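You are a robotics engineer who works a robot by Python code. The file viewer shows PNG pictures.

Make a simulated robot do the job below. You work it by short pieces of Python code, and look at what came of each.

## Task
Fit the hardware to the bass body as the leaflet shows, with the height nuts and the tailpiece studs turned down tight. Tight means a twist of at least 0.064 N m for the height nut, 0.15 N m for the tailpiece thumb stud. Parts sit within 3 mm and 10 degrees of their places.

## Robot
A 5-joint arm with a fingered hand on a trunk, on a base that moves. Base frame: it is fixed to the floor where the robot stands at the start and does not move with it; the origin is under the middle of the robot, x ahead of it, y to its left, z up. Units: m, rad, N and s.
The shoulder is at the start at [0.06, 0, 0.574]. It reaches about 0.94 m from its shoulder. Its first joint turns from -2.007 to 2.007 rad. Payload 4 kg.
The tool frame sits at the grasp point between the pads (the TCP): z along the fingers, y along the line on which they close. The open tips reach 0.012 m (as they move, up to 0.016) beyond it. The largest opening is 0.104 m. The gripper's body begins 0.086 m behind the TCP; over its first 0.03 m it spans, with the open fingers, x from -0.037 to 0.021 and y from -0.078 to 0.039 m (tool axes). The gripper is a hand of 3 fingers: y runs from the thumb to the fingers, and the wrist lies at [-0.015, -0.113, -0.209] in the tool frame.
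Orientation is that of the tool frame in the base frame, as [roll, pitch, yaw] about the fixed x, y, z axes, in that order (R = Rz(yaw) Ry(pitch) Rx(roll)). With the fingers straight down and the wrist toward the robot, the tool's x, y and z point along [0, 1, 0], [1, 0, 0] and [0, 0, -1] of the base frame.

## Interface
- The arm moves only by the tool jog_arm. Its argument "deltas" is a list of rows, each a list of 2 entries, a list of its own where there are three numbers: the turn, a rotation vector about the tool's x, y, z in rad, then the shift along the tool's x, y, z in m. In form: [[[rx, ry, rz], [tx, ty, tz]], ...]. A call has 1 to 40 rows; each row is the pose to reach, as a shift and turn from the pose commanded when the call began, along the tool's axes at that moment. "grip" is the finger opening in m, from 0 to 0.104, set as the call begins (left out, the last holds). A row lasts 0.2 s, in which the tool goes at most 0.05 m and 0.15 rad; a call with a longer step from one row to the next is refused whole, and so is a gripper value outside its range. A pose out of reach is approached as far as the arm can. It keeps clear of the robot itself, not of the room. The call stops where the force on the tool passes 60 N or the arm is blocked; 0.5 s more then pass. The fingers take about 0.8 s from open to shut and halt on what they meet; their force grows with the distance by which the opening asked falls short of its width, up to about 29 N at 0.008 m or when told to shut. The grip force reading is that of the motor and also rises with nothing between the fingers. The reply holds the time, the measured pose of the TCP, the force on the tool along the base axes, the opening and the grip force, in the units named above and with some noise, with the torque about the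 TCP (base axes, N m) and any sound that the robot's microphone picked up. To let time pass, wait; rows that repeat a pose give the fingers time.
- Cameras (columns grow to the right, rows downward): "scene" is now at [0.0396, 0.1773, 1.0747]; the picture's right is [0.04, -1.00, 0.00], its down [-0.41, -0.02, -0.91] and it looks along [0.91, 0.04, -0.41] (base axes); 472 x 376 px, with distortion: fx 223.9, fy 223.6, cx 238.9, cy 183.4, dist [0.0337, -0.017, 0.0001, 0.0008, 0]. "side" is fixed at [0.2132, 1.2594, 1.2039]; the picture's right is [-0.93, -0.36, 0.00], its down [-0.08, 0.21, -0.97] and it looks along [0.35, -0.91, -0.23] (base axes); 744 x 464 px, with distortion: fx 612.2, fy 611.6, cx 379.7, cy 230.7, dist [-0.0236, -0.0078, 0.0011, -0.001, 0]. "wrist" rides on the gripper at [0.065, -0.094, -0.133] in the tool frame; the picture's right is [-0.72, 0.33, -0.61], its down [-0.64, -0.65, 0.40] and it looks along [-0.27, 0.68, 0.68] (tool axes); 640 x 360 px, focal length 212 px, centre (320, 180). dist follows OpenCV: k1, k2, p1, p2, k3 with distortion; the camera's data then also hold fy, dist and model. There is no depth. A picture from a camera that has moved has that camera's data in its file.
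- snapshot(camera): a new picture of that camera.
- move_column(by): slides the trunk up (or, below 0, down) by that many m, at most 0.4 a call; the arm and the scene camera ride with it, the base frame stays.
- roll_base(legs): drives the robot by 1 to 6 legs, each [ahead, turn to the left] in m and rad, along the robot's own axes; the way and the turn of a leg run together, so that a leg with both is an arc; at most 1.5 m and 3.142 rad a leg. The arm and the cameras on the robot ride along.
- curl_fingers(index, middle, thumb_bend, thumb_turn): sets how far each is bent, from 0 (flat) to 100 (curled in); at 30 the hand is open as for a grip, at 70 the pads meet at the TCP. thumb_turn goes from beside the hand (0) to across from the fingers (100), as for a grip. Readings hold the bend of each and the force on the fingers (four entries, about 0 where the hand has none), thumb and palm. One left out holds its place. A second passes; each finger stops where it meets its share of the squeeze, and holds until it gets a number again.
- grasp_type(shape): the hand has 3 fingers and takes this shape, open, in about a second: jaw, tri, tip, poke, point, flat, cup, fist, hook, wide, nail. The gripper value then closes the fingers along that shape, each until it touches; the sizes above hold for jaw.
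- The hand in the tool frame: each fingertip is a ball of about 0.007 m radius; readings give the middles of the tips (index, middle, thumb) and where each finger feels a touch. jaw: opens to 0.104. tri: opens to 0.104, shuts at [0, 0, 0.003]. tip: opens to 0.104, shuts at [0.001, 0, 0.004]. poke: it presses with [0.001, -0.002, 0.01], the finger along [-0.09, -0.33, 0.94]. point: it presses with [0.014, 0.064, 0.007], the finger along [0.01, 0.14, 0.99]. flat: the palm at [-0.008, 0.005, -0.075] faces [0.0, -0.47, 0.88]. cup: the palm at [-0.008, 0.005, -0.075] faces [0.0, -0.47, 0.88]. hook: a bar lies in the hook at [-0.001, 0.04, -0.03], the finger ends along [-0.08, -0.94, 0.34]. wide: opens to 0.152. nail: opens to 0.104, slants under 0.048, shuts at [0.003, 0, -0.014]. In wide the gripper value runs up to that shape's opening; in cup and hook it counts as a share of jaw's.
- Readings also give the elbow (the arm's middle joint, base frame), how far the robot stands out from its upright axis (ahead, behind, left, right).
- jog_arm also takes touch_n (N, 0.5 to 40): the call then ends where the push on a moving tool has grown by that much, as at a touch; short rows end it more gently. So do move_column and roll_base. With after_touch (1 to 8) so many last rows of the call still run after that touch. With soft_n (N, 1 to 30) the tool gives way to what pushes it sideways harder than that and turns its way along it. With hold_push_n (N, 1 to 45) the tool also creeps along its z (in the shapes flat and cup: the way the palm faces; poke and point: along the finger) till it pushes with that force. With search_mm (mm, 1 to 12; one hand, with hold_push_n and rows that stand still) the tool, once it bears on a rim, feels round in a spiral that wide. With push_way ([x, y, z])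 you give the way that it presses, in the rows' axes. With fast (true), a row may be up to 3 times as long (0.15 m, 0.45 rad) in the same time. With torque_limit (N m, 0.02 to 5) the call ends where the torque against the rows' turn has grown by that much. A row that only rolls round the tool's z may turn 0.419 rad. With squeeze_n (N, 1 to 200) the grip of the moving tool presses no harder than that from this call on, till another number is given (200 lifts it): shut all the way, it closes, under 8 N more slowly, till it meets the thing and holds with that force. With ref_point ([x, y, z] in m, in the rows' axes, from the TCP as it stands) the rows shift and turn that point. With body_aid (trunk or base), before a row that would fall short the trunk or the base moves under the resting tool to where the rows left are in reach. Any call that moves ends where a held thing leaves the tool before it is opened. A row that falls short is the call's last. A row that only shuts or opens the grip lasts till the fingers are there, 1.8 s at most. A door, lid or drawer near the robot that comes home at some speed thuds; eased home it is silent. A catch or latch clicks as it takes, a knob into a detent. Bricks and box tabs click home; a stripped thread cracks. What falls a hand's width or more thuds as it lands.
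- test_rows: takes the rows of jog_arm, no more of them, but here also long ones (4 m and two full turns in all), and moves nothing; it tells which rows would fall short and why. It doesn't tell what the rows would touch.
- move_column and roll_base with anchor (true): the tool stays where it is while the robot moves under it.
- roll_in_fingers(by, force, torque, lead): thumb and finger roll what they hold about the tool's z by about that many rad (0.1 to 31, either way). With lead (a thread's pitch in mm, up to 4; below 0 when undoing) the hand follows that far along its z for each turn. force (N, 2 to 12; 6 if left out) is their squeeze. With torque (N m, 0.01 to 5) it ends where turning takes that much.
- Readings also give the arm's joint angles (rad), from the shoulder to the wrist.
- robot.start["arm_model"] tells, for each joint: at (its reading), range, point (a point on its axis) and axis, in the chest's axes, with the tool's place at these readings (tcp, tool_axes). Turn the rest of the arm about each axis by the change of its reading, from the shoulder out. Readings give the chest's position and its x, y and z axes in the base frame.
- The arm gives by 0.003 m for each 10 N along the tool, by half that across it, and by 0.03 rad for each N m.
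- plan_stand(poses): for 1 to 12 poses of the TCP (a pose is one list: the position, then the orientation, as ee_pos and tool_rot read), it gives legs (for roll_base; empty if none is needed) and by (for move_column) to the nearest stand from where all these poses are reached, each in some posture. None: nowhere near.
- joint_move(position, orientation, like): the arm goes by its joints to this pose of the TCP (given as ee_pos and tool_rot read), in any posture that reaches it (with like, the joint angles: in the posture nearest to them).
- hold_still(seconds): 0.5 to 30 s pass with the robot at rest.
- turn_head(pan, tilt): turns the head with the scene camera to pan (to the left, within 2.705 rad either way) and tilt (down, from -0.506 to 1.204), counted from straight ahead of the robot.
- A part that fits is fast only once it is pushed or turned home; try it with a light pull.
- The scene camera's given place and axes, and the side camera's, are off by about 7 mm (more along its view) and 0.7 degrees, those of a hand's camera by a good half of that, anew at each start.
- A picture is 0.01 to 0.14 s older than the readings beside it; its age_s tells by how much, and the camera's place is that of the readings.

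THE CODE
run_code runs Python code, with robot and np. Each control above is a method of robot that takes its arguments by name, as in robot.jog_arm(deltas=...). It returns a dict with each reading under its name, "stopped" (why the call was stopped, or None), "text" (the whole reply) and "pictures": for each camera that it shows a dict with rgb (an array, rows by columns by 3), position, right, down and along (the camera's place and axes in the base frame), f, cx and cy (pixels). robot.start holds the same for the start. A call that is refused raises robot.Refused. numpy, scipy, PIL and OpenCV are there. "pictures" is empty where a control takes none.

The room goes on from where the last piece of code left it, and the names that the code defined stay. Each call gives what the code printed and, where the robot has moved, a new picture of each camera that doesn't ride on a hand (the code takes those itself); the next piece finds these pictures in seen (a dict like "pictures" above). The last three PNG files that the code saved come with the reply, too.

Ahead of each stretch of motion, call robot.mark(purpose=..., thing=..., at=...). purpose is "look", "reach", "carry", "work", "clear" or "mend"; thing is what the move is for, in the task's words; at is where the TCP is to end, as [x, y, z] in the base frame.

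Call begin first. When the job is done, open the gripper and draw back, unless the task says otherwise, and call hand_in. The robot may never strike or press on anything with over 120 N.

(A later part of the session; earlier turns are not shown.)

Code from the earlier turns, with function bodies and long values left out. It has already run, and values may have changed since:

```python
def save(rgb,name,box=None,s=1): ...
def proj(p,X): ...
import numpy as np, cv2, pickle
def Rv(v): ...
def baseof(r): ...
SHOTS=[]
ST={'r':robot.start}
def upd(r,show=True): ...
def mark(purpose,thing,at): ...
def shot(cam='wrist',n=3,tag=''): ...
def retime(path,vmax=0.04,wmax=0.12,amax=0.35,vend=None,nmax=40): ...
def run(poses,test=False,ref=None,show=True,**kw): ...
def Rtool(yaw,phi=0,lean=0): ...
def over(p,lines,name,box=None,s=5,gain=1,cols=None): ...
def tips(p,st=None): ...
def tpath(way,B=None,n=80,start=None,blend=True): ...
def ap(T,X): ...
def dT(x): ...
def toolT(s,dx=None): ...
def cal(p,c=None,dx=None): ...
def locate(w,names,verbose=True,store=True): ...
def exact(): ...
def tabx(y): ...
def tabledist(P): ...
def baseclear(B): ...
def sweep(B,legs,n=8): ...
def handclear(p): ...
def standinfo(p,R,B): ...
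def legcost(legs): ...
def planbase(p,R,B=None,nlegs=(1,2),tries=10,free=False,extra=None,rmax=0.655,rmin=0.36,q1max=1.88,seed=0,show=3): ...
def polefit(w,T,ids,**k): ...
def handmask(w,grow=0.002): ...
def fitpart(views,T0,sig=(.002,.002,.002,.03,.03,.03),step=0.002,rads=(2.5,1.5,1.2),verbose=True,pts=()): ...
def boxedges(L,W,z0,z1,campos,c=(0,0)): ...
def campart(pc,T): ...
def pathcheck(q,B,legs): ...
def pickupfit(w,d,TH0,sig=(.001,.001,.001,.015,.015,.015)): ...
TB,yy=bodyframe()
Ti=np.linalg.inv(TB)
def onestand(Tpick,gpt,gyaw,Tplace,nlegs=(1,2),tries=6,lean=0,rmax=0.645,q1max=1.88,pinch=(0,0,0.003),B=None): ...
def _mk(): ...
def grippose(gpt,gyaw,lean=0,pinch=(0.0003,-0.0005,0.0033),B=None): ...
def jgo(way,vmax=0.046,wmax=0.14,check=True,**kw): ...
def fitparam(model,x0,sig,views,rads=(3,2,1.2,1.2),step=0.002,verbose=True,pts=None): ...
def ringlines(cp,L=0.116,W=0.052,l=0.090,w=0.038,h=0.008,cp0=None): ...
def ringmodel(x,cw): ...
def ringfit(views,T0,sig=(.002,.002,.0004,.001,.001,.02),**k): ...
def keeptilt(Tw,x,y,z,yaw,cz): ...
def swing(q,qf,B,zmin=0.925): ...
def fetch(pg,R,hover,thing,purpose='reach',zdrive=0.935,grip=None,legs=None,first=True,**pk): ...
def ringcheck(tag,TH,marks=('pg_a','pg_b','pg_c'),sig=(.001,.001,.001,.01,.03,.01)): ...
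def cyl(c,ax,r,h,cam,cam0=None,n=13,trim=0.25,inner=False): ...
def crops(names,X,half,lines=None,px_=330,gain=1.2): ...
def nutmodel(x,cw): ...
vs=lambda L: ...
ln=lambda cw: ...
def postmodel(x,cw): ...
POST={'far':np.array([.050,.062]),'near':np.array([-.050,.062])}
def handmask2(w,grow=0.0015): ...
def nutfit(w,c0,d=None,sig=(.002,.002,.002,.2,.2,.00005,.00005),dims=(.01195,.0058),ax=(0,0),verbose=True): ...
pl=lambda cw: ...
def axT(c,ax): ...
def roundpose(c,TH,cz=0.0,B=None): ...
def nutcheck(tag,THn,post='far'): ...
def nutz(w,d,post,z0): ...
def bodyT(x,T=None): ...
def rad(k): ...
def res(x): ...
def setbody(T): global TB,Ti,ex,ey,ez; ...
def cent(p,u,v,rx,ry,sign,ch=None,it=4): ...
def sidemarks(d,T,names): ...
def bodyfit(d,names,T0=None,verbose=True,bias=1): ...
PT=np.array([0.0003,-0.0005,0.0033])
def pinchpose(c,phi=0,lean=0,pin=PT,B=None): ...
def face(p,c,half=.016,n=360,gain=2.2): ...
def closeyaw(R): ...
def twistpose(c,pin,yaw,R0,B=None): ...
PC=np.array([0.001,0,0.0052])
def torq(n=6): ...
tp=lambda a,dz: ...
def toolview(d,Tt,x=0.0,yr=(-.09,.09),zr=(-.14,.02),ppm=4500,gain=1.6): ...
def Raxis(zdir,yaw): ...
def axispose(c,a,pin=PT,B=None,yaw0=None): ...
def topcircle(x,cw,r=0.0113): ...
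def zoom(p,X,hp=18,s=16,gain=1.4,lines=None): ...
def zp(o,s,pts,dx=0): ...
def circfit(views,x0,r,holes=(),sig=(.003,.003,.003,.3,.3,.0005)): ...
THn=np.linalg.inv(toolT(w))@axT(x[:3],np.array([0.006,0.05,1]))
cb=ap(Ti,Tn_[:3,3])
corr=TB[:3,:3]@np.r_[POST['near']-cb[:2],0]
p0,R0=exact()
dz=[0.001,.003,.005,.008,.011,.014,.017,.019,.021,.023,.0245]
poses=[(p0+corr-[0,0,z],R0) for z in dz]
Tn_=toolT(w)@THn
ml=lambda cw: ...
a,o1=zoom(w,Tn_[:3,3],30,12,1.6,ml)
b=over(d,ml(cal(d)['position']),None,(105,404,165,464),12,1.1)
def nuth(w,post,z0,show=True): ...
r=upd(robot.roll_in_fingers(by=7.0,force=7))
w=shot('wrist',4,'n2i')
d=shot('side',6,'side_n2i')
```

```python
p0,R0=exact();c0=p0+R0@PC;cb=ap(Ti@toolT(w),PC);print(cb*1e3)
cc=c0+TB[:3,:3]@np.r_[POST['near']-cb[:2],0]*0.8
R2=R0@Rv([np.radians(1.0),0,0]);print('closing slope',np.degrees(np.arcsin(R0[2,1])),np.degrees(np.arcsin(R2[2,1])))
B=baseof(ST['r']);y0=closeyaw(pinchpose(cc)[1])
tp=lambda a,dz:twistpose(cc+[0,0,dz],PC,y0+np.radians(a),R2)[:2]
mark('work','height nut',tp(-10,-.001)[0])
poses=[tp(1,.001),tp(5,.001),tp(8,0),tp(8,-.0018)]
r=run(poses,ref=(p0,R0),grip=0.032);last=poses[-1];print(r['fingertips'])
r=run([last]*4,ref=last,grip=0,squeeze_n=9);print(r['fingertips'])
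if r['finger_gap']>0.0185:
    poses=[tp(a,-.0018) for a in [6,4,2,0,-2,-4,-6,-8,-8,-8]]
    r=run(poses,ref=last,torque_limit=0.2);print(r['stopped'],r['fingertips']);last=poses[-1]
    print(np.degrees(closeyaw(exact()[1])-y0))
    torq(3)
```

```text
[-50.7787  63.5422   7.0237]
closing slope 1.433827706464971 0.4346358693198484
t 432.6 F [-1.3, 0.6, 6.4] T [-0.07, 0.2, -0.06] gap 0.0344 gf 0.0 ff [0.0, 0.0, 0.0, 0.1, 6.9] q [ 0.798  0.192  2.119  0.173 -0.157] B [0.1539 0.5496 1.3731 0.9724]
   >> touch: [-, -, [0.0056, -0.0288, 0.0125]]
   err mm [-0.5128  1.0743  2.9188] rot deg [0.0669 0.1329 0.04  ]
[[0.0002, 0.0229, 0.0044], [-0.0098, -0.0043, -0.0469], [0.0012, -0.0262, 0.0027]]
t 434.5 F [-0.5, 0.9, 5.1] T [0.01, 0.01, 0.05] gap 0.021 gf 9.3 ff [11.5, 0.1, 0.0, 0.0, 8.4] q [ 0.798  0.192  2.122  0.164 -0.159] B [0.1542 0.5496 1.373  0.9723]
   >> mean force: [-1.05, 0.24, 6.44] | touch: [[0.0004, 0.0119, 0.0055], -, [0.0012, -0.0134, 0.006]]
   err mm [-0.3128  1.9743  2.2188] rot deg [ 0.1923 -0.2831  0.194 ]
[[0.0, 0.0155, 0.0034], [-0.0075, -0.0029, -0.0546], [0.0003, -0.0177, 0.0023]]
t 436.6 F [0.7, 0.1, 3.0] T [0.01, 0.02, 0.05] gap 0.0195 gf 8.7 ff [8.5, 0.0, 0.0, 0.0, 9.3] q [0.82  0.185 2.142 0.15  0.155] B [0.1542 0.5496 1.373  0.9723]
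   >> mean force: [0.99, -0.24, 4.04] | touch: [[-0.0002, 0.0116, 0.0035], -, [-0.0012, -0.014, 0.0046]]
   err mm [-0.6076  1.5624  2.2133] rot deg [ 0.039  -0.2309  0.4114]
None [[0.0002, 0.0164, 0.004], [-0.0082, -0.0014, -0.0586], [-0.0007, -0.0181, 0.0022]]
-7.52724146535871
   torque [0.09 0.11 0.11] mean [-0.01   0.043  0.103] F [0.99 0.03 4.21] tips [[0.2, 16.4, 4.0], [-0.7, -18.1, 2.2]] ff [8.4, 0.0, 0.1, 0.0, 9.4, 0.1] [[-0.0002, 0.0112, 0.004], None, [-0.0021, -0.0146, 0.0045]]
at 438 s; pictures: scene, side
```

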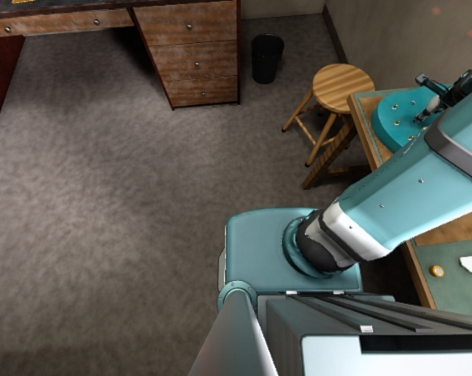

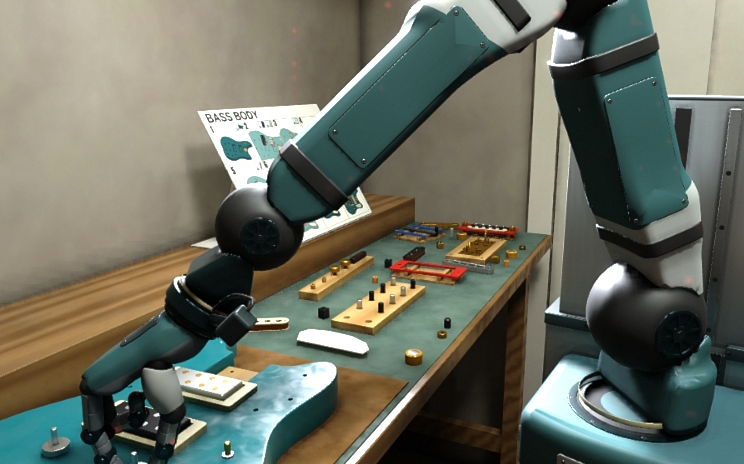

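```python
poses=[tp(a,-.0018) for a in [-9.5,-11,-11,-11]]
r=run(poses,ref=last,torque_limit=0.06);print(r['stopped']);last=poses[-1]
torq(2)
pl_,Rl_=last
pe,Re=pinchpose(ap(TB,[-0.055,0.045,0.085]))
mark('clear','height nut',pe)
poses=[(pl_+[0,0,.002],Rl_),(pl_+[0,0,.005],Rl_)]+retime(tpath([(pl_+[0,0,.03],Rl_),(pe,Re)],start=(pl_+[0,0,.005],Rl_)),0.025,0.1)
r=run(poses,ref=last,grip=0.034)
w=shot('wrist',5,'n2j');d=shot('side',6,'side_n2j');bodyfit(d,['tr_r','tr_l','pg_a','pg_b','pg_c'])
save(w['rgb'],'a.png',(100,60,500,360),4)
```

```text
t 439.0 F [1.8, -1.2, 5.0] T [-0.08, 0.03, 0.07] gap 0.0192 gf 9.1 ff [8.7, 0.1, 0.1, 0.1, 10.4] q [0.826 0.183 2.152 0.138 0.215] B [0.1543 0.5495 1.3729 0.9723]
   >> mean force: [1.34, 0.3, 4.45] | touch: [[-0.0009, 0.0113, 0.0042], -, [-0.0023, -0.0141, 0.0061]]
   err mm [-0.6035  1.4688  2.3736] rot deg [ 0.1177 -0.438   0.5482]
None
   torque [0.08 0.1 ] mean [-0.025  0.025  0.09 ] F [1.01 0.35 4.95] tips [[0.2, 16.4, 4.0], [-0.7, -18.1, 2.2]] ff [8.7, 0.0, 0.0, 0.0, 10.3, 0.0] [[-0.0003, 0.0117, 0.0038], None, [-0.0019, -0.0143, 0.0058]]
t 442.1 F [0.4, 0.1, -0.6] T [-0.01, 0.02, -0.01] gap 0.0355 gf 0.1 ff [0.1, 0.0, 0.0, 0.0, 0.0] q [0.831 0.031 2.073 0.384 0.003] B [0.1544 0.5497 1.373  0.9723]
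   err mm [-1.6196  0.2277 -0.1845] rot deg [ 0.2428 -0.295   0.2268]
body moved [-0.29  0.61  0.01] res {'tr_r': 0.45, 'tr_l': 0.08, 'pg_a': 0.04, 'pg_b': 0.03, 'pg_c': 0.18}
at 442 s; pictures: scene, side, a.png
```

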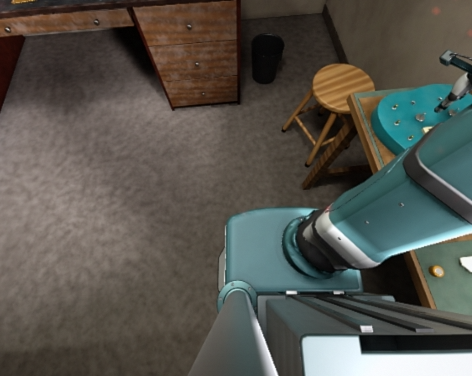

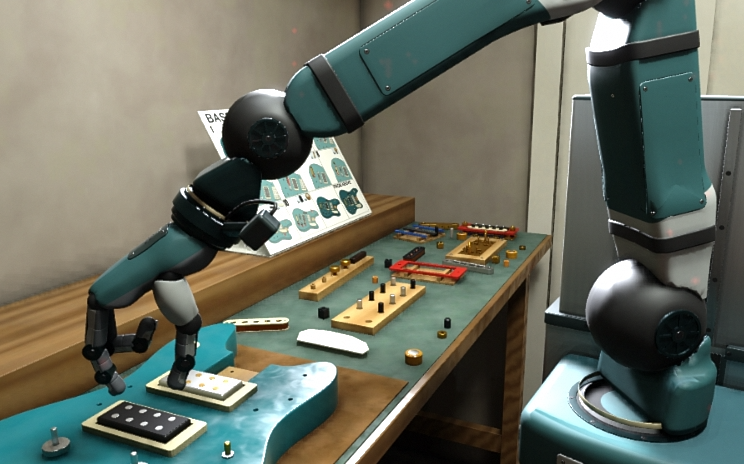

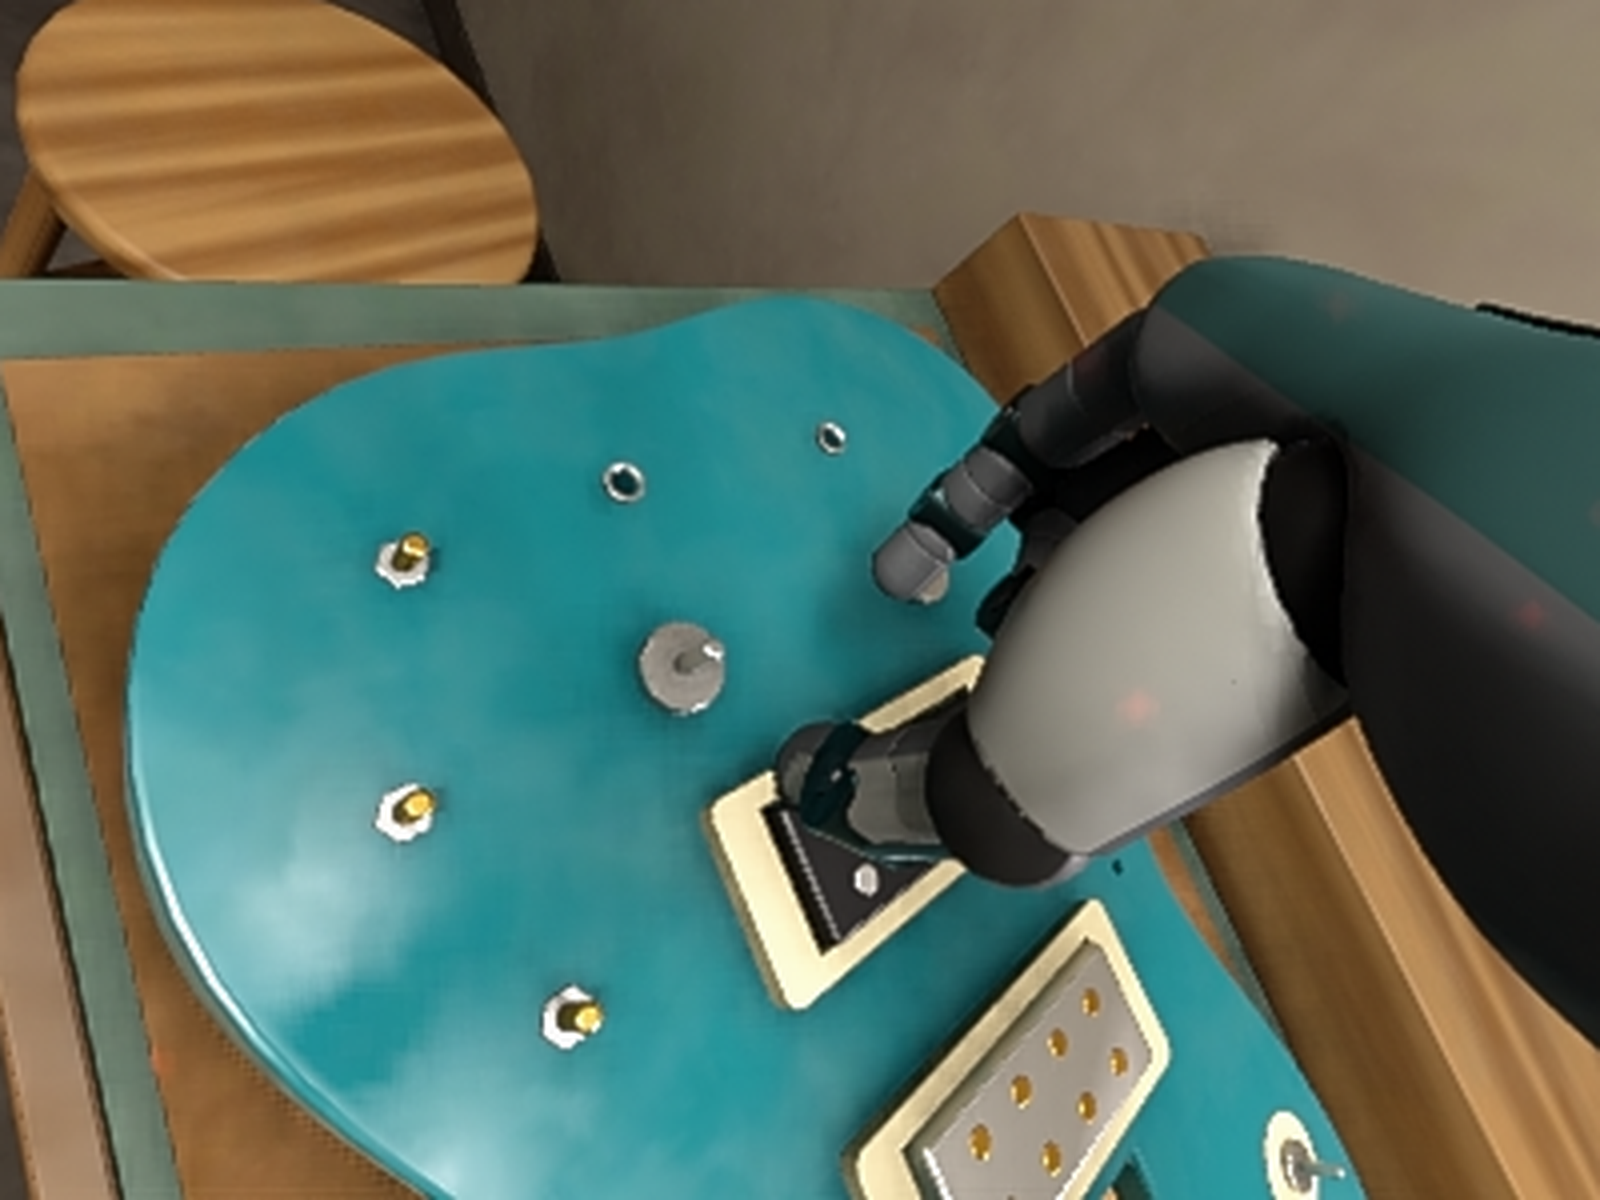

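```python
S={s['tag']:s for s in SHOTS}
Tn=bodyfit(d,['tr_r','tr_l','pg_a','pg_b','pg_c']);setbody(Tn)
def both(cw,z=.0076): return sum([cyl(ap(TB,[*POST[k],z]),[0,0,1],.012,.0058,cw,inner=True)+postmodel([*POST[k],.025,.0025],cw) for k in POST],[])
a=over(d,both(cal(d)['position']),None,(30,418,80,464),14,1.1);b=over(d,both(cal(d)['position']),None,(110,418,160,464),14,1.1)
save(np.hstack([a,b]),'a.png')
ims=[]
for t,k,nm in [('n1n','far',['bu_n','bu_f']),('n1q','far',['bu_n','bu_f']),('n2i','near',['bu_n','tr_r'])]:
    s=S[t];s['dx']=np.zeros(6);locate(s,nm,store=False,verbose=False);ims.append(zoom(s,ap(TB,[*POST[k],.012]),26,10,1.5,both)[0])
save(np.hstack(ims),'b.png')
```

```text
body moved [-0.29  0.61  0.01] res {'tr_r': 0.45, 'tr_l': 0.08, 'pg_a': 0.04, 'pg_b': 0.03, 'pg_c': 0.18}
   located 2 dx [-0.05 -0.    0.66] res 0.16
   located 2 dx [-0.23 -0.11  0.17] res 0.28
   located 2 dx [-0.96  0.82  0.84] res 0.29
at 442 s; pictures: a.png, b.png
```

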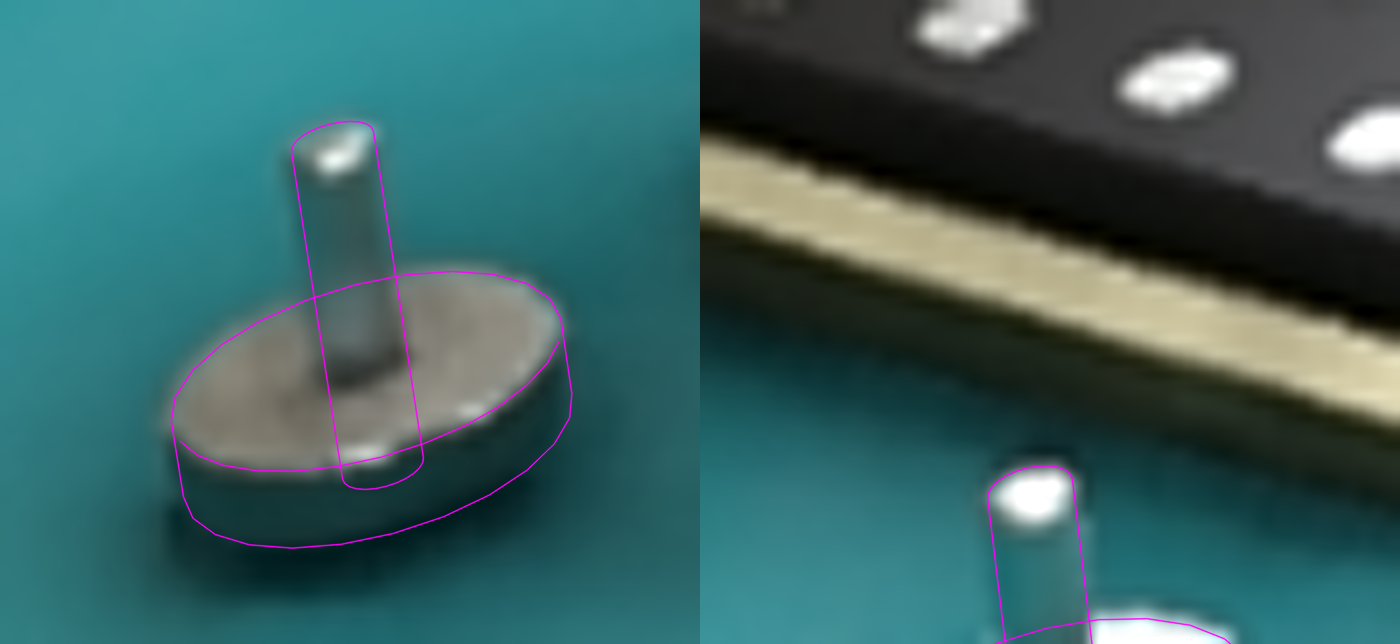

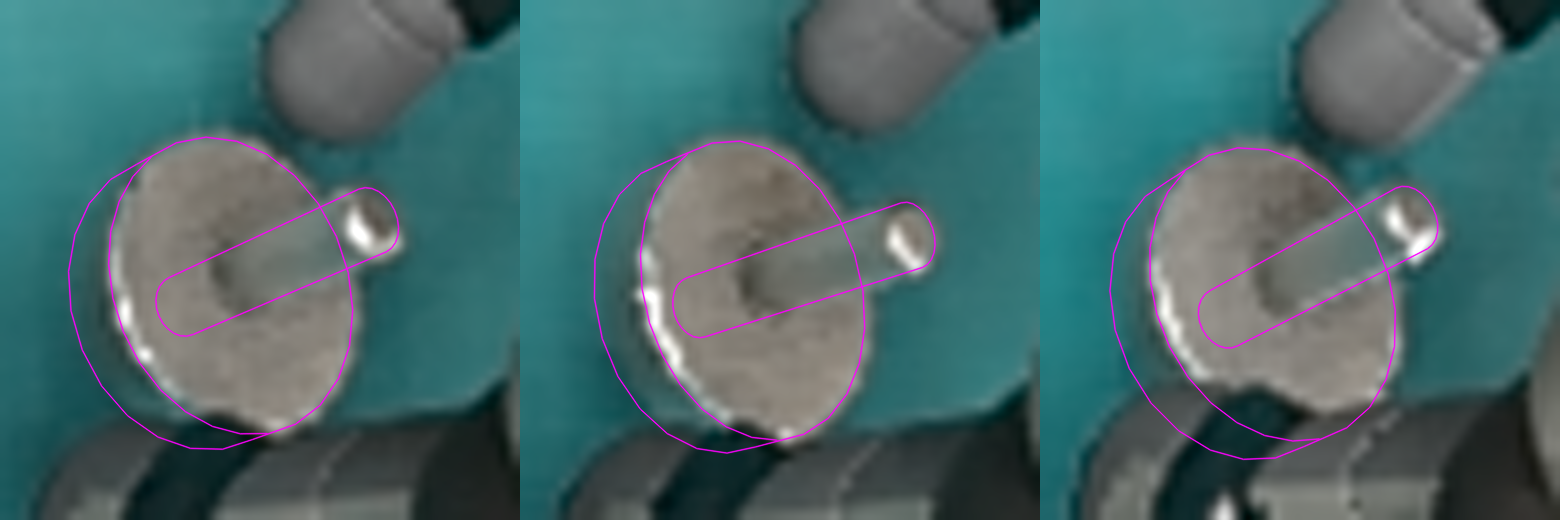

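```python
mark('work','height nut',tp(-12,-.001)[0])
p0,R0=exact();pe,Re=tp(10,0.003)
poses=retime(tpath([(pe+[0,0,.025],Re),(pe,Re)]),0.03,0.12)+[tp(10,0),tp(10,-.0024)]
r=run(poses,ref=(p0,R0),grip=0.032);last=poses[-1]
w=shot('wrist',4,'n2k');locate(w,['bu_n','tr_r'],store=False);cb=ap(Ti@toolT(w),PC);print(cb*1e3)
```

```text
t 444.1 F [-0.1, 0.9, 0.4] T [0.0, -0.03, 0.0] gap 0.0333 gf 0.0 ff [0.0, 0.0, 0.1, 0.0, 0.1] q [ 0.815  0.045  2.058  0.398 -0.257] B [0.1544 0.5497 1.373  0.9723]
   err mm [ -5.5391 -17.1324  75.2085] rot deg [-2.3438  0.0863  1.6082]
     bu_n [0.8 0.6] 91
     tr_r [ 1.1 -0.7] 38
   located 2 dx [ 0.13 -0.03  0.96] res 0.12
[-55.0312  43.6684  79.583 ]
at 444 s; pictures: scene, side
```

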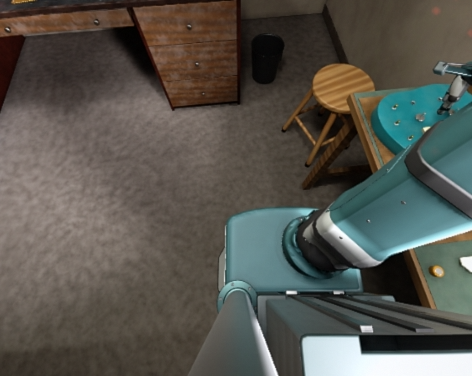

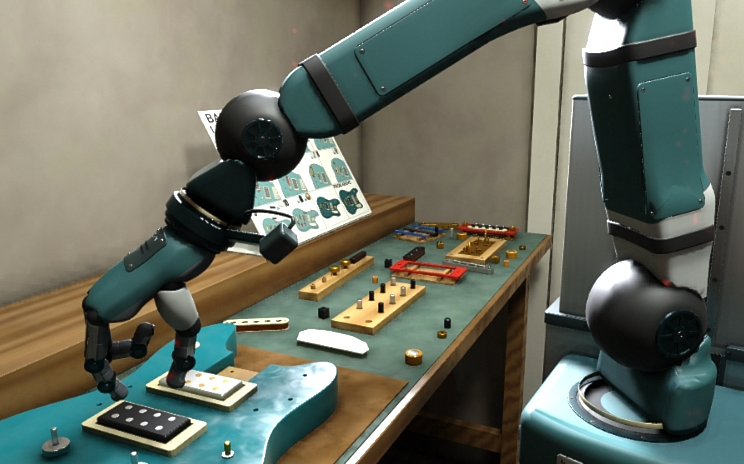

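```python
_locate=locate
def locate(w,names,verbose=True,store=False):
    old=ST.get('fix');w['dx']=np.zeros(6);out=_locate(w,names,verbose=verbose,store=store)
    if w['state']['t']!=ST['r']['t']:
        if old is None: ST.pop('fix',None)
        else: ST['fix']=old
    return out
p0,R0=exact();print(p0,ST['r']['ee_pos']);assert np.linalg.norm(p0-ST['r']['ee_pos'])<.004
cc=ap(TB,[*POST['near'],0.0072])
pe,Re=tp(10,0.003)
poses=retime(tpath([(pe+[0,0,.025],Re),(pe,Re)]),0.03,0.12)+[tp(10,0),tp(10,-.0018)]
r=run(poses,ref=(p0,R0));last=poses[-1]
w=shot('wrist',4,'n2l');locate(w,['bu_n','tr_r']);cb=ap(Ti@toolT(w),PC);print(cb*1e3)
```

```text
[0.5783 0.8707 0.9492] [0.5788, 0.8711, 0.9494]
t 446.0 F [-0.7, 0.0, 3.0] T [-0.04, 0.06, 0.0] gap 0.0335 gf 0.0 ff [0.2, 0.1, 0.0, 0.1, 2.1] q [ 0.796  0.192  2.121  0.168 -0.201] B [0.1542 0.5496 1.373  0.9723]
   >> touch: [-, -, [0.0034, -0.0275, 0.0122]]
   err mm [ 0.4248 -0.2201  2.8324] rot deg [-0.0102  0.1479  0.1621]
     bu_n [-0.3  0.8] 83
     tr_r [ 0.3 -0.2] 38
   located 2 dx [-0.85  0.29  0.69] res 0.09
[-48.8168  61.5595   7.4669]
at 446 s; pictures: scene, side
```

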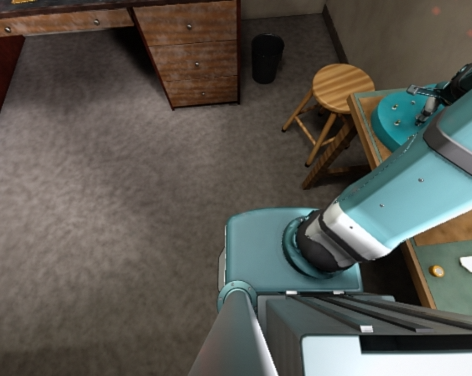

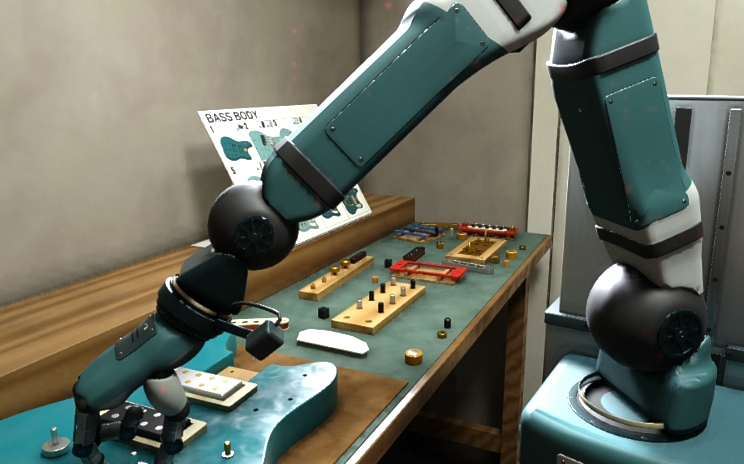

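```python
cc=cc+TB[:3,:3]@np.array([-.0010,.0004,0])
poses=[tp(10,-.0032)]*4
r=run(poses,ref=last,grip=0,squeeze_n=10);last=poses[-1]
if r['finger_gap']>0.018:
    poses=[tp(a,-.0032) for a in [8,5.5,3,.5,-2,-4.5,-7,-9.5,-12,-12,-12]]
    r=run(poses,ref=last,torque_limit=0.2);print(r['stopped'],r['fingertips']);last=poses[-1]
    print(np.degrees(closeyaw(exact()[1])-y0))
    torq(3)
```

```text
t 447.3 F [-2.8, -0.9, 8.5] T [-0.16, 0.19, -0.03] gap 0.0165 gf 0.0 ff [0.7, 0.0, 0.0, 0.0, 9.0] q [ 0.796  0.187  2.122  0.173 -0.201] B [0.1536 0.5491 1.373  0.9711]
   >> mean force: [-1.42, -0.87, 6.62] | touch: [[0.0, 0.0137, 0.0058], -, [0.0027, -0.0212, 0.0131]]
   err mm [ 0.3995 -0.664   5.5328] rot deg [-0.106   0.0614  0.0469]
at 447 s; pictures: scene, side
```

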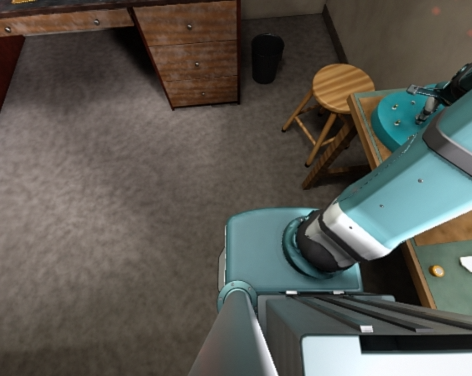

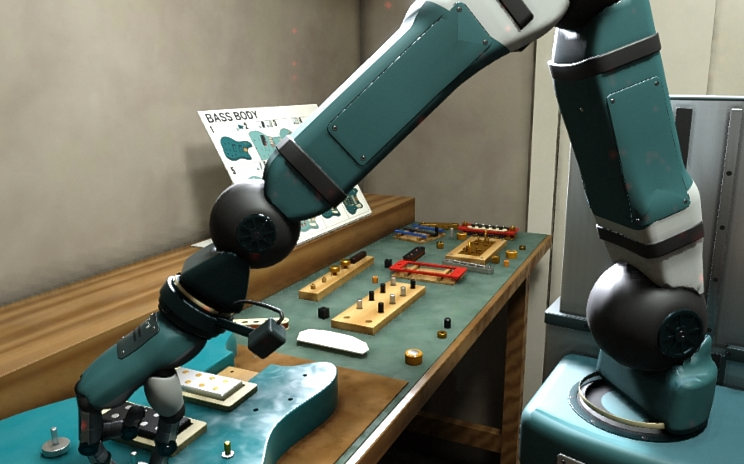

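```python
poses=[tp(10,-.0019)]*4
r=run(poses,ref=last,grip=0,squeeze_n=10);last=poses[-1];print(r['fingertips'])
if r['grip_force']>7 and r['fingertips'][0][1]-r['fingertips'][2][1]>0.030:
    poses=[tp(a,-.0019) for a in [8,5.5,3,.5,-2,-4.5,-7,-9.5,-12,-12,-12]]
    r=run(poses,ref=last,torque_limit=0.2);print(r['stopped'],r['fingertips']);last=poses[-1]
    print(np.degrees(closeyaw(exact()[1])-y0))
    torq(3)
```

```text
t 448.4 F [-1.2, -2.1, 4.1] T [-0.05, 0.01, -0.02] gap 0.0163 gf 9.9 ff [8.6, 0.0, 0.1, 0.1, 12.5] q [ 0.796  0.187  2.126  0.169 -0.201] B [0.1539 0.5492 1.3729 0.9711]
   >> mean force: [-1.83, -1.65, 4.71] | touch: [[-0.0001, 0.013, 0.0058], -, [0.0004, -0.011, 0.0065]]
   err mm [ 0.799  -0.8635  3.9329] rot deg [-0.0778 -0.0665  0.1754]
[[0.0002, 0.017, 0.0047], [-0.0094, -0.0042, -0.0533], [-0.0015, -0.0145, 0.0043]]
t 450.9 F [-0.3, -5.0, 4.1] T [0.0, 0.0, 0.11] gap 0.0157 gf 9.9 ff [8.9, 0.0, 0.1, 0.0, 14.0] q [0.827 0.178 2.157 0.138 0.237] B [0.154  0.5489 1.3729 0.9711]
   >> mean force: [-0.71, -5.04, 4.54] | touch: [[-0.0003, 0.0126, 0.0052], -, [-0.0018, -0.0112, 0.0049]]
   err mm [ 0.1435 -1.4904  2.7229] rot deg [-0.1588 -0.1749  0.3832]
None [[0.0004, 0.0169, 0.0038], [-0.0091, -0.0019, -0.0592], [-0.0027, -0.0155, 0.0034]]
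-11.613554023454963
   torque [0.12 0.14 0.13] mean [-0.037 -0.02   0.13 ] F [-0.59 -5.78  4.76] tips [[0.2, 17.1, 3.7], [-2.7, -15.5, 3.4]] ff [9.4, 0.0, 0.1, 0.0, 14.1, 0.0] [[-0.0002, 0.0129, 0.0057], None, [-0.0009, -0.0112, 0.0053]]
at 452 s; pictures: scene, side
```

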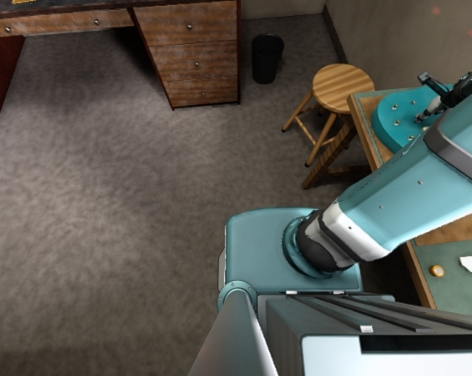

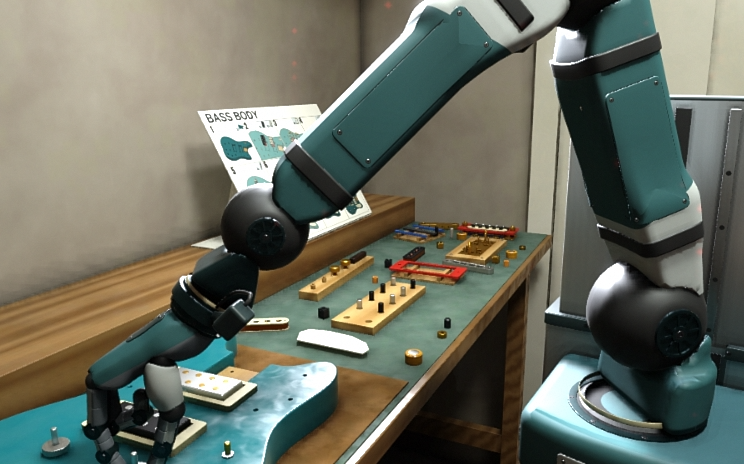

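```python
pl_,Rl_=last
pe,Re=pinchpose(ap(TB,[-0.06,0.03,0.075]))
mark('clear','height nut',pe)
poses=[(pl_+[0,0,.002],Rl_),(pl_+[0,0,.005],Rl_)]+retime(tpath([(pl_+[0,0,.03],Rl_),(pe,Re)],start=(pl_+[0,0,.005],Rl_)),0.025,0.1)
r=run(poses,ref=last,grip=0.036)
w=shot('wrist',4,'n2m');d=shot('side',6,'side_n2m');Tn=bodyfit(d,['tr_r','tr_l','pg_a','pg_b','pg_c'])
S={s['tag']:s for s in SHOTS}
def viewsof(X,maxd=0.6):
    out=[]
    for s in SHOTS:
        pc=cal(s);v=np.array(X)-pc['position'];z=v@pc['along'];H,W=s['rgb'].shape[:2]
        if z>0.05 and z/np.linalg.norm(v)>.4:
            u=proj(pc,X)[0]
            if 10<u[0]<W-10 and 10<u[1]<H-10 and np.linalg.norm(v)<maxd: out.append((round(z/pc['f']*1e3,2),s['id'],s['tag'],s['cam']))
    return sorted(out)
for X in [(0.475,0.035,.83),(0.635,-0.305,.83)]: print(viewsof(X,1.0)[:14])
```

```text
t 454.4 F [-1.2, 0.4, 0.5] T [-0.01, 0.02, -0.03] gap 0.0374 gf 0.1 ff [0.0, 0.0, 0.0, 0.0, 0.0] q [0.853 0.01  2.121 0.361 0.003] B [0.1553 0.5487 1.3729 0.9716]
   err mm [-0.3826 -0.7311  1.5155] rot deg [ 0.1447 -0.0228 -0.2345]
body moved [-0.39  0.41  0.22] res {'tr_r': 2.63, 'tr_l': 0.41, 'pg_a': 0.07, 'pg_b': 0.05, 'pg_c': 0.06}
[(np.float64(1.53), 64, 'ra2', 'wrist'), (np.float64(1.61), 62, 'ra1', 'wrist'), (np.float64(1.75), 65, 'ra3', 'wrist'), (np.float64(3.17), 6, 'base', 'scene'), (np.float64(3.21), 0, '', 'scene')]
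[(np.float64(2.19), 81, 'n1c', 'wrist'), (np.float64(2.2), 82, 'n1d', 'wrist'), (np.float64(2.24), 80, 'n1b', 'wrist'), (np.float64(2.34), 83, 'n1e', 'wrist'), (np.float64(2.35), 78, 'n1a', 'wrist'), (np.float64(3.06), 64, 'ra2', 'wrist'), (np.float64(3.14), 62, 'ra1', 'wrist'), (np.float64(3.26), 65, 'ra3', 'wrist'), (np.float64(3.42), 0, '', 'scene'), (np.float64(3.43), 6, 'base', 'scene')]
at 454 s; pictures: scene, side
```

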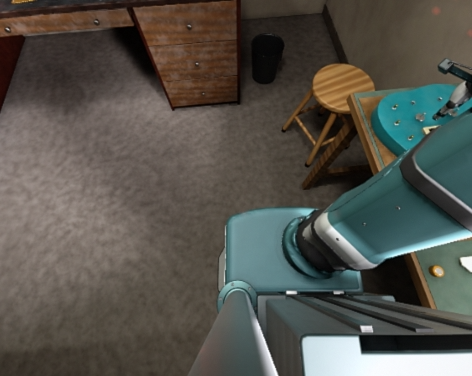

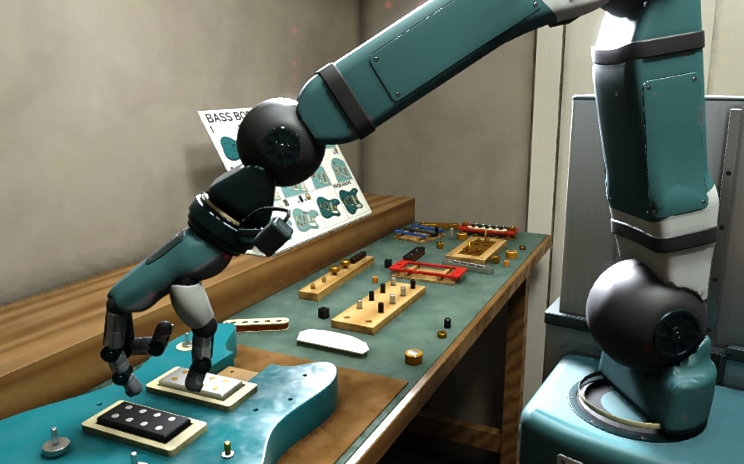

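```python
def topview(p,c,hx,hy,z,ppm,gain=1.2,grid=0.05):
    """plan view: up = +x, left = +y"""
    pc=cal(p);xs=c[0]+hx-np.arange(int(2*hx*ppm))/ppm;ys=c[1]+hy-np.arange(int(2*hy*ppm))/ppm;Y,X=np.meshgrid(ys,xs)
    P=np.c_[X.ravel(),Y.ravel(),np.full(X.size,z)];uv=proj(pc,P);uv[(P-pc['position'])@pc['along']<0.02]=-9;uv=uv.reshape(*X.shape,2).astype(np.float32)
    im=np.clip(cv2.remap(np.asarray(p['rgb'],np.float32),uv[...,0],uv[...,1],cv2.INTER_CUBIC)*gain,0,255).astype(np.uint8).copy()
    if grid:
        for y in np.arange(np.ceil((c[1]-hy)/grid),(c[1]+hy)/grid)*grid: u=int(round((c[1]+hy-y)*ppm));cv2.line(im,(u,0),(u,14),(255,255,0),1);cv2.putText(im,'%.2f'%y,(u+2,24),0,.4,(255,255,0))
        for x in np.arange(np.ceil((c[0]-hx)/grid),(c[0]+hx)/grid)*grid: v=int(round((c[0]+hx-x)*ppm));cv2.line(im,(0,v),(14,v),(255,255,0),1);cv2.putText(im,'%.2f'%x,(16,v+4),0,.4,(255,255,0))
    return im
save(topview(SHOTS[0],(0.56,-0.08),0.22,0.32,0.83,2400),'a.png')
save(np.hstack([topview(SHOTS[i],(0.49,0.03),0.1,0.1,0.832,3800) for i in (64,62)]),'b.png')
save(S['side_n2m']['rgb'],'c.png',(370,205,560,300),8)
```

```text
at 454 s; pictures: a.png, b.png, c.png
```

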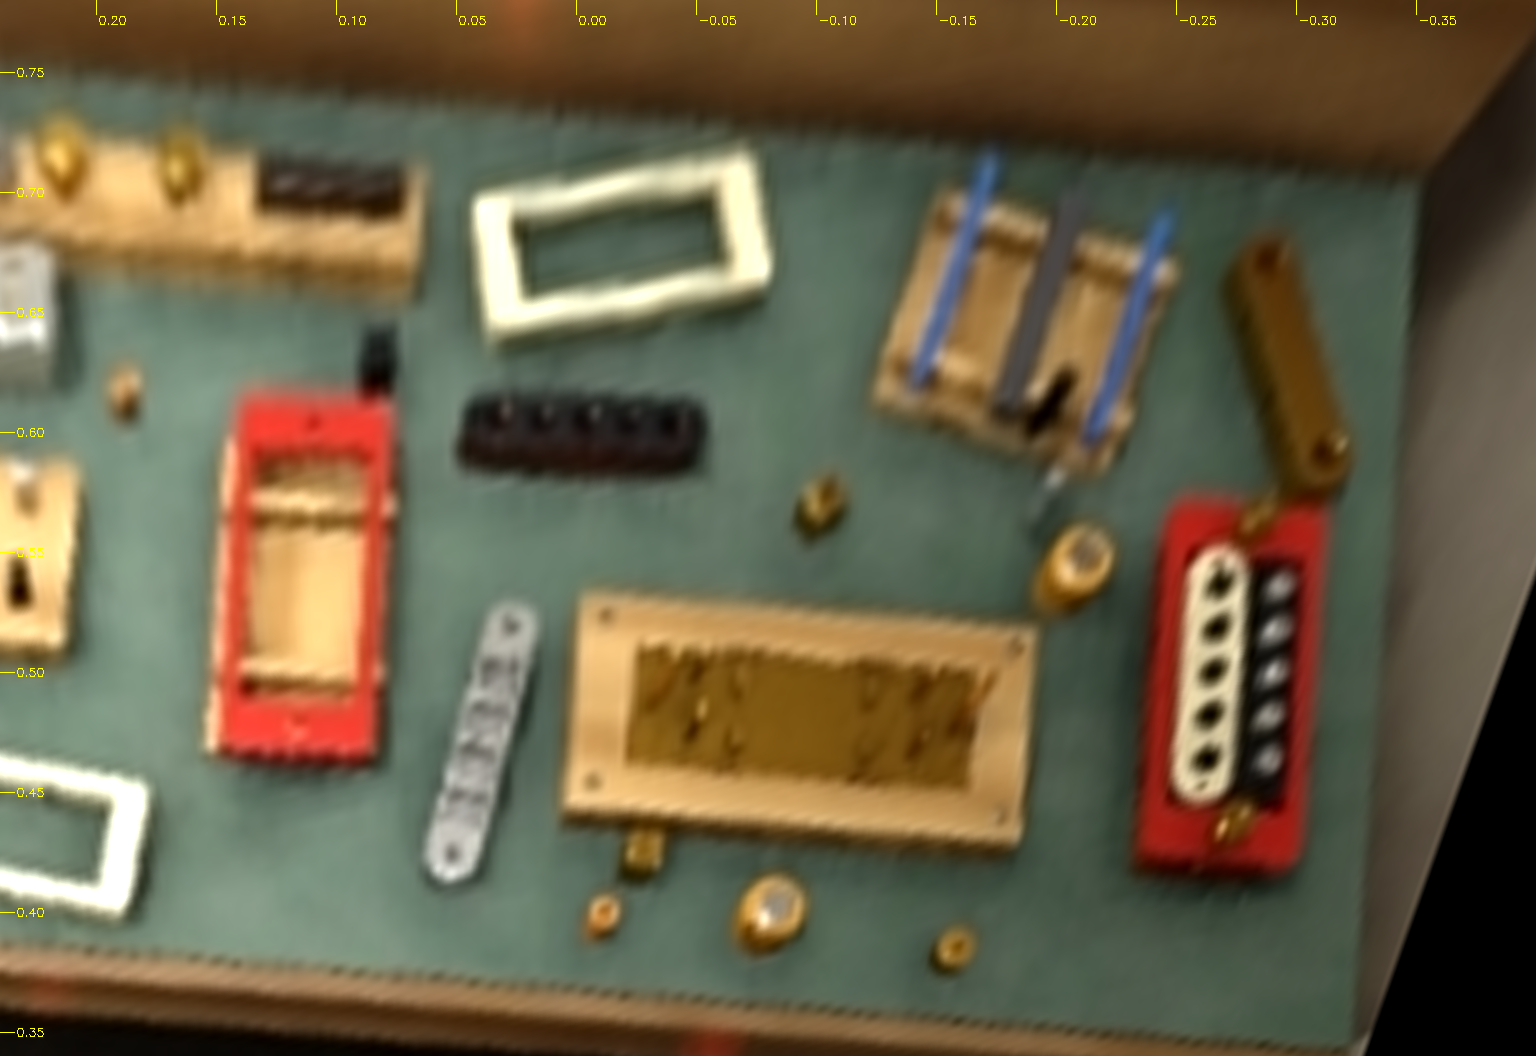

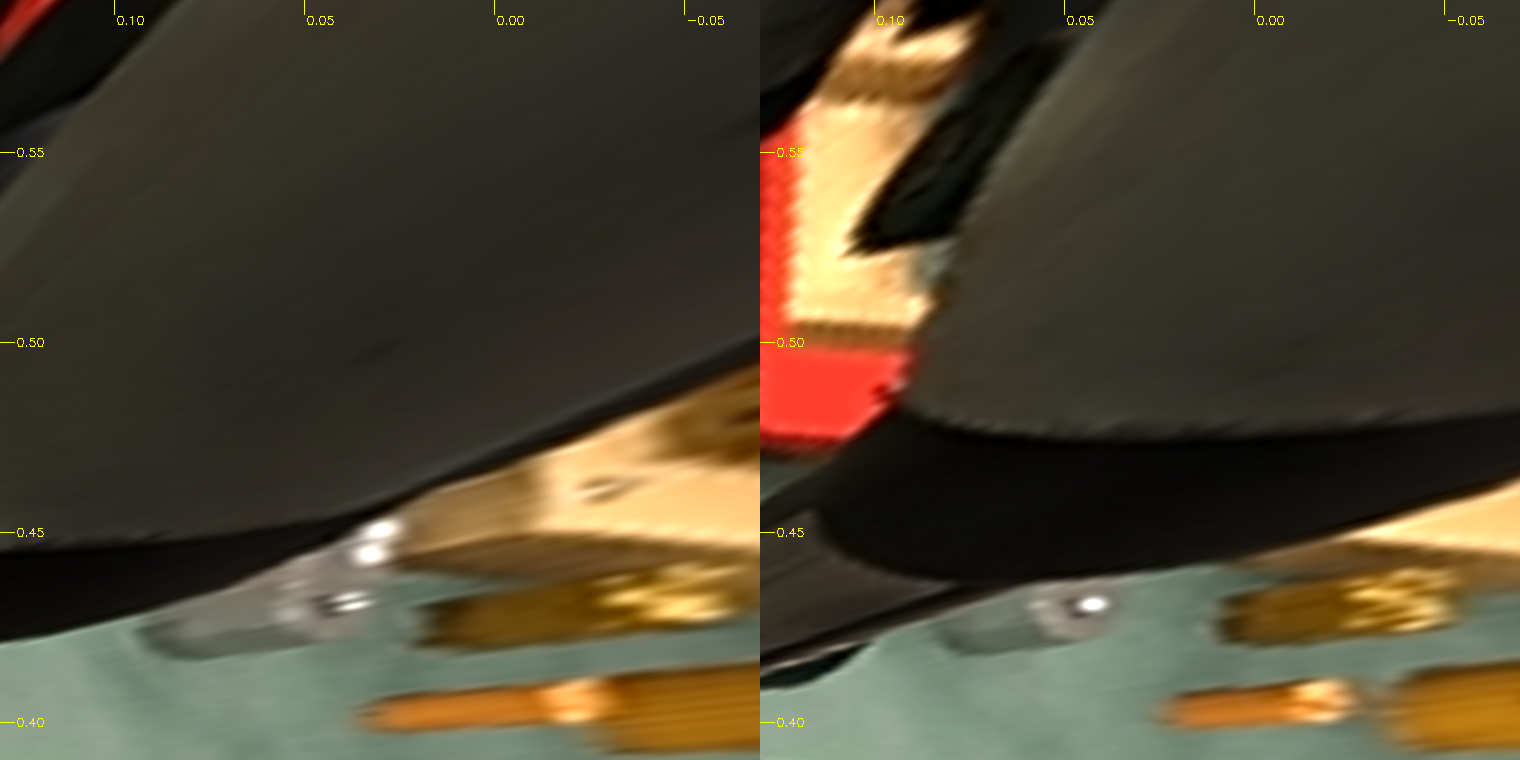

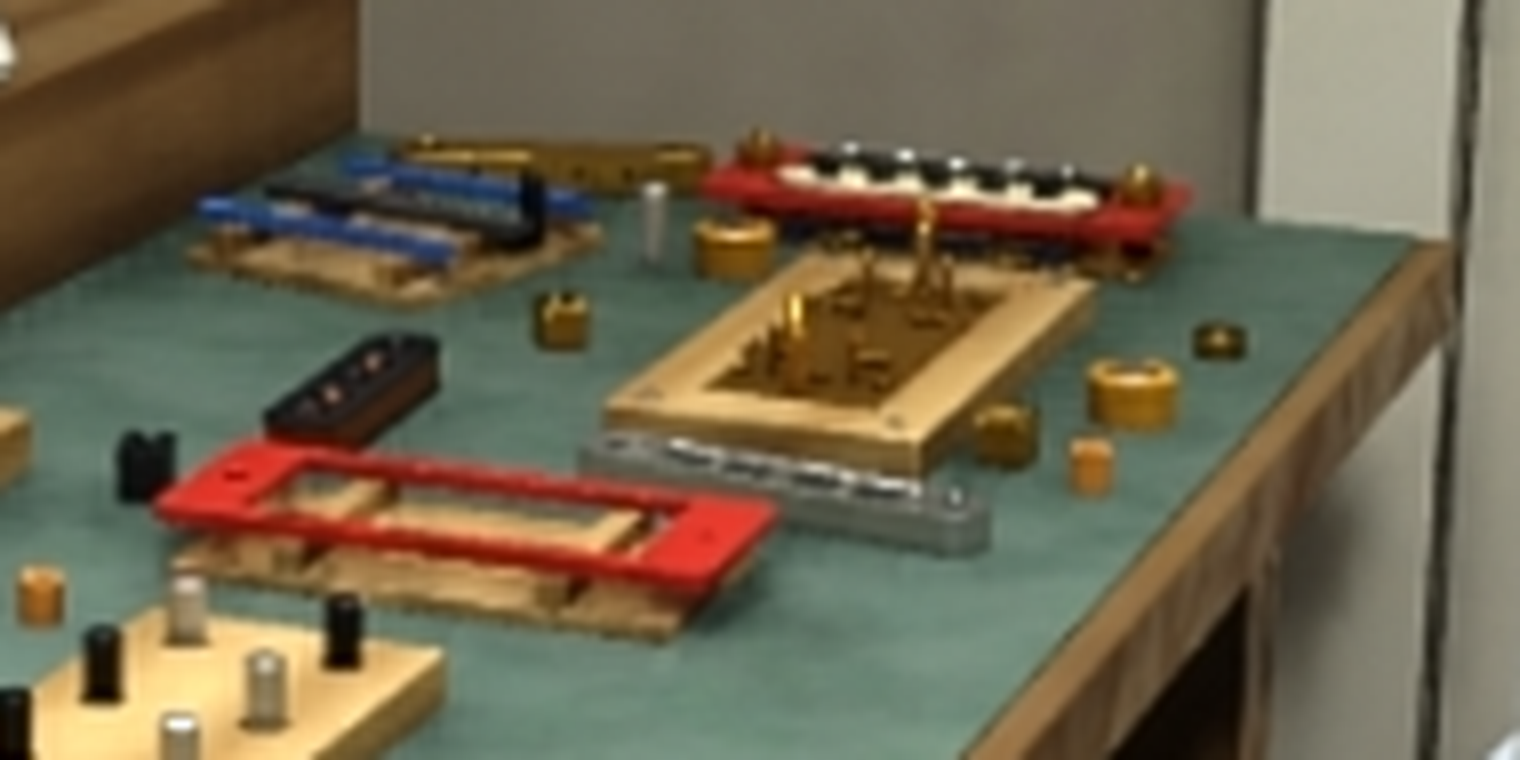

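```python
cb_=np.array([0.474,0.036,0.8323]);yb=np.radians(-14.5)
Rg=Rtool(yb);print(Rg.round(3));pg=cb_+[0,0,0.002]
mark('reach','bridge',pg)
upd(robot.grasp_type(shape='wide'));print(ST['r']['fingertips'])
w=shot('wrist',3,'wide');d=shot('side',6,'side_wide')
save(toolview(d,toolT(w),yr=(-.11,.11),ppm=4500),'a.png')
sol=planbase(pg,Rg,nlegs=(1,),tries=6,rmin=0.32)
```

```text
[[ 0.25   0.968  0.   ]
 [ 0.968 -0.25   0.   ]
 [ 0.     0.    -1.   ]]
t 455.3 F [0.0, -0.2, 0.1] T [-0.04, 0.01, -0.01] gap 0.147 gf 0.1 ff [0.0, 0.1, 0.1, 0.0, 0.0] q [0.855 0.012 2.121 0.361 0.003] B [0.1554 0.5487 1.373  0.9716]
[[0.0057, 0.0826, -0.0141], [-0.0109, 0.0774, -0.0095], [-0.001, -0.082, -0.013]]
  cost 0.61 [[-0.492, -0.066]] B [0.043 0.07 ] 75 q1,r [1.56 0.32] clear 0.099
at 455 s; pictures: scene, side, a.png
```

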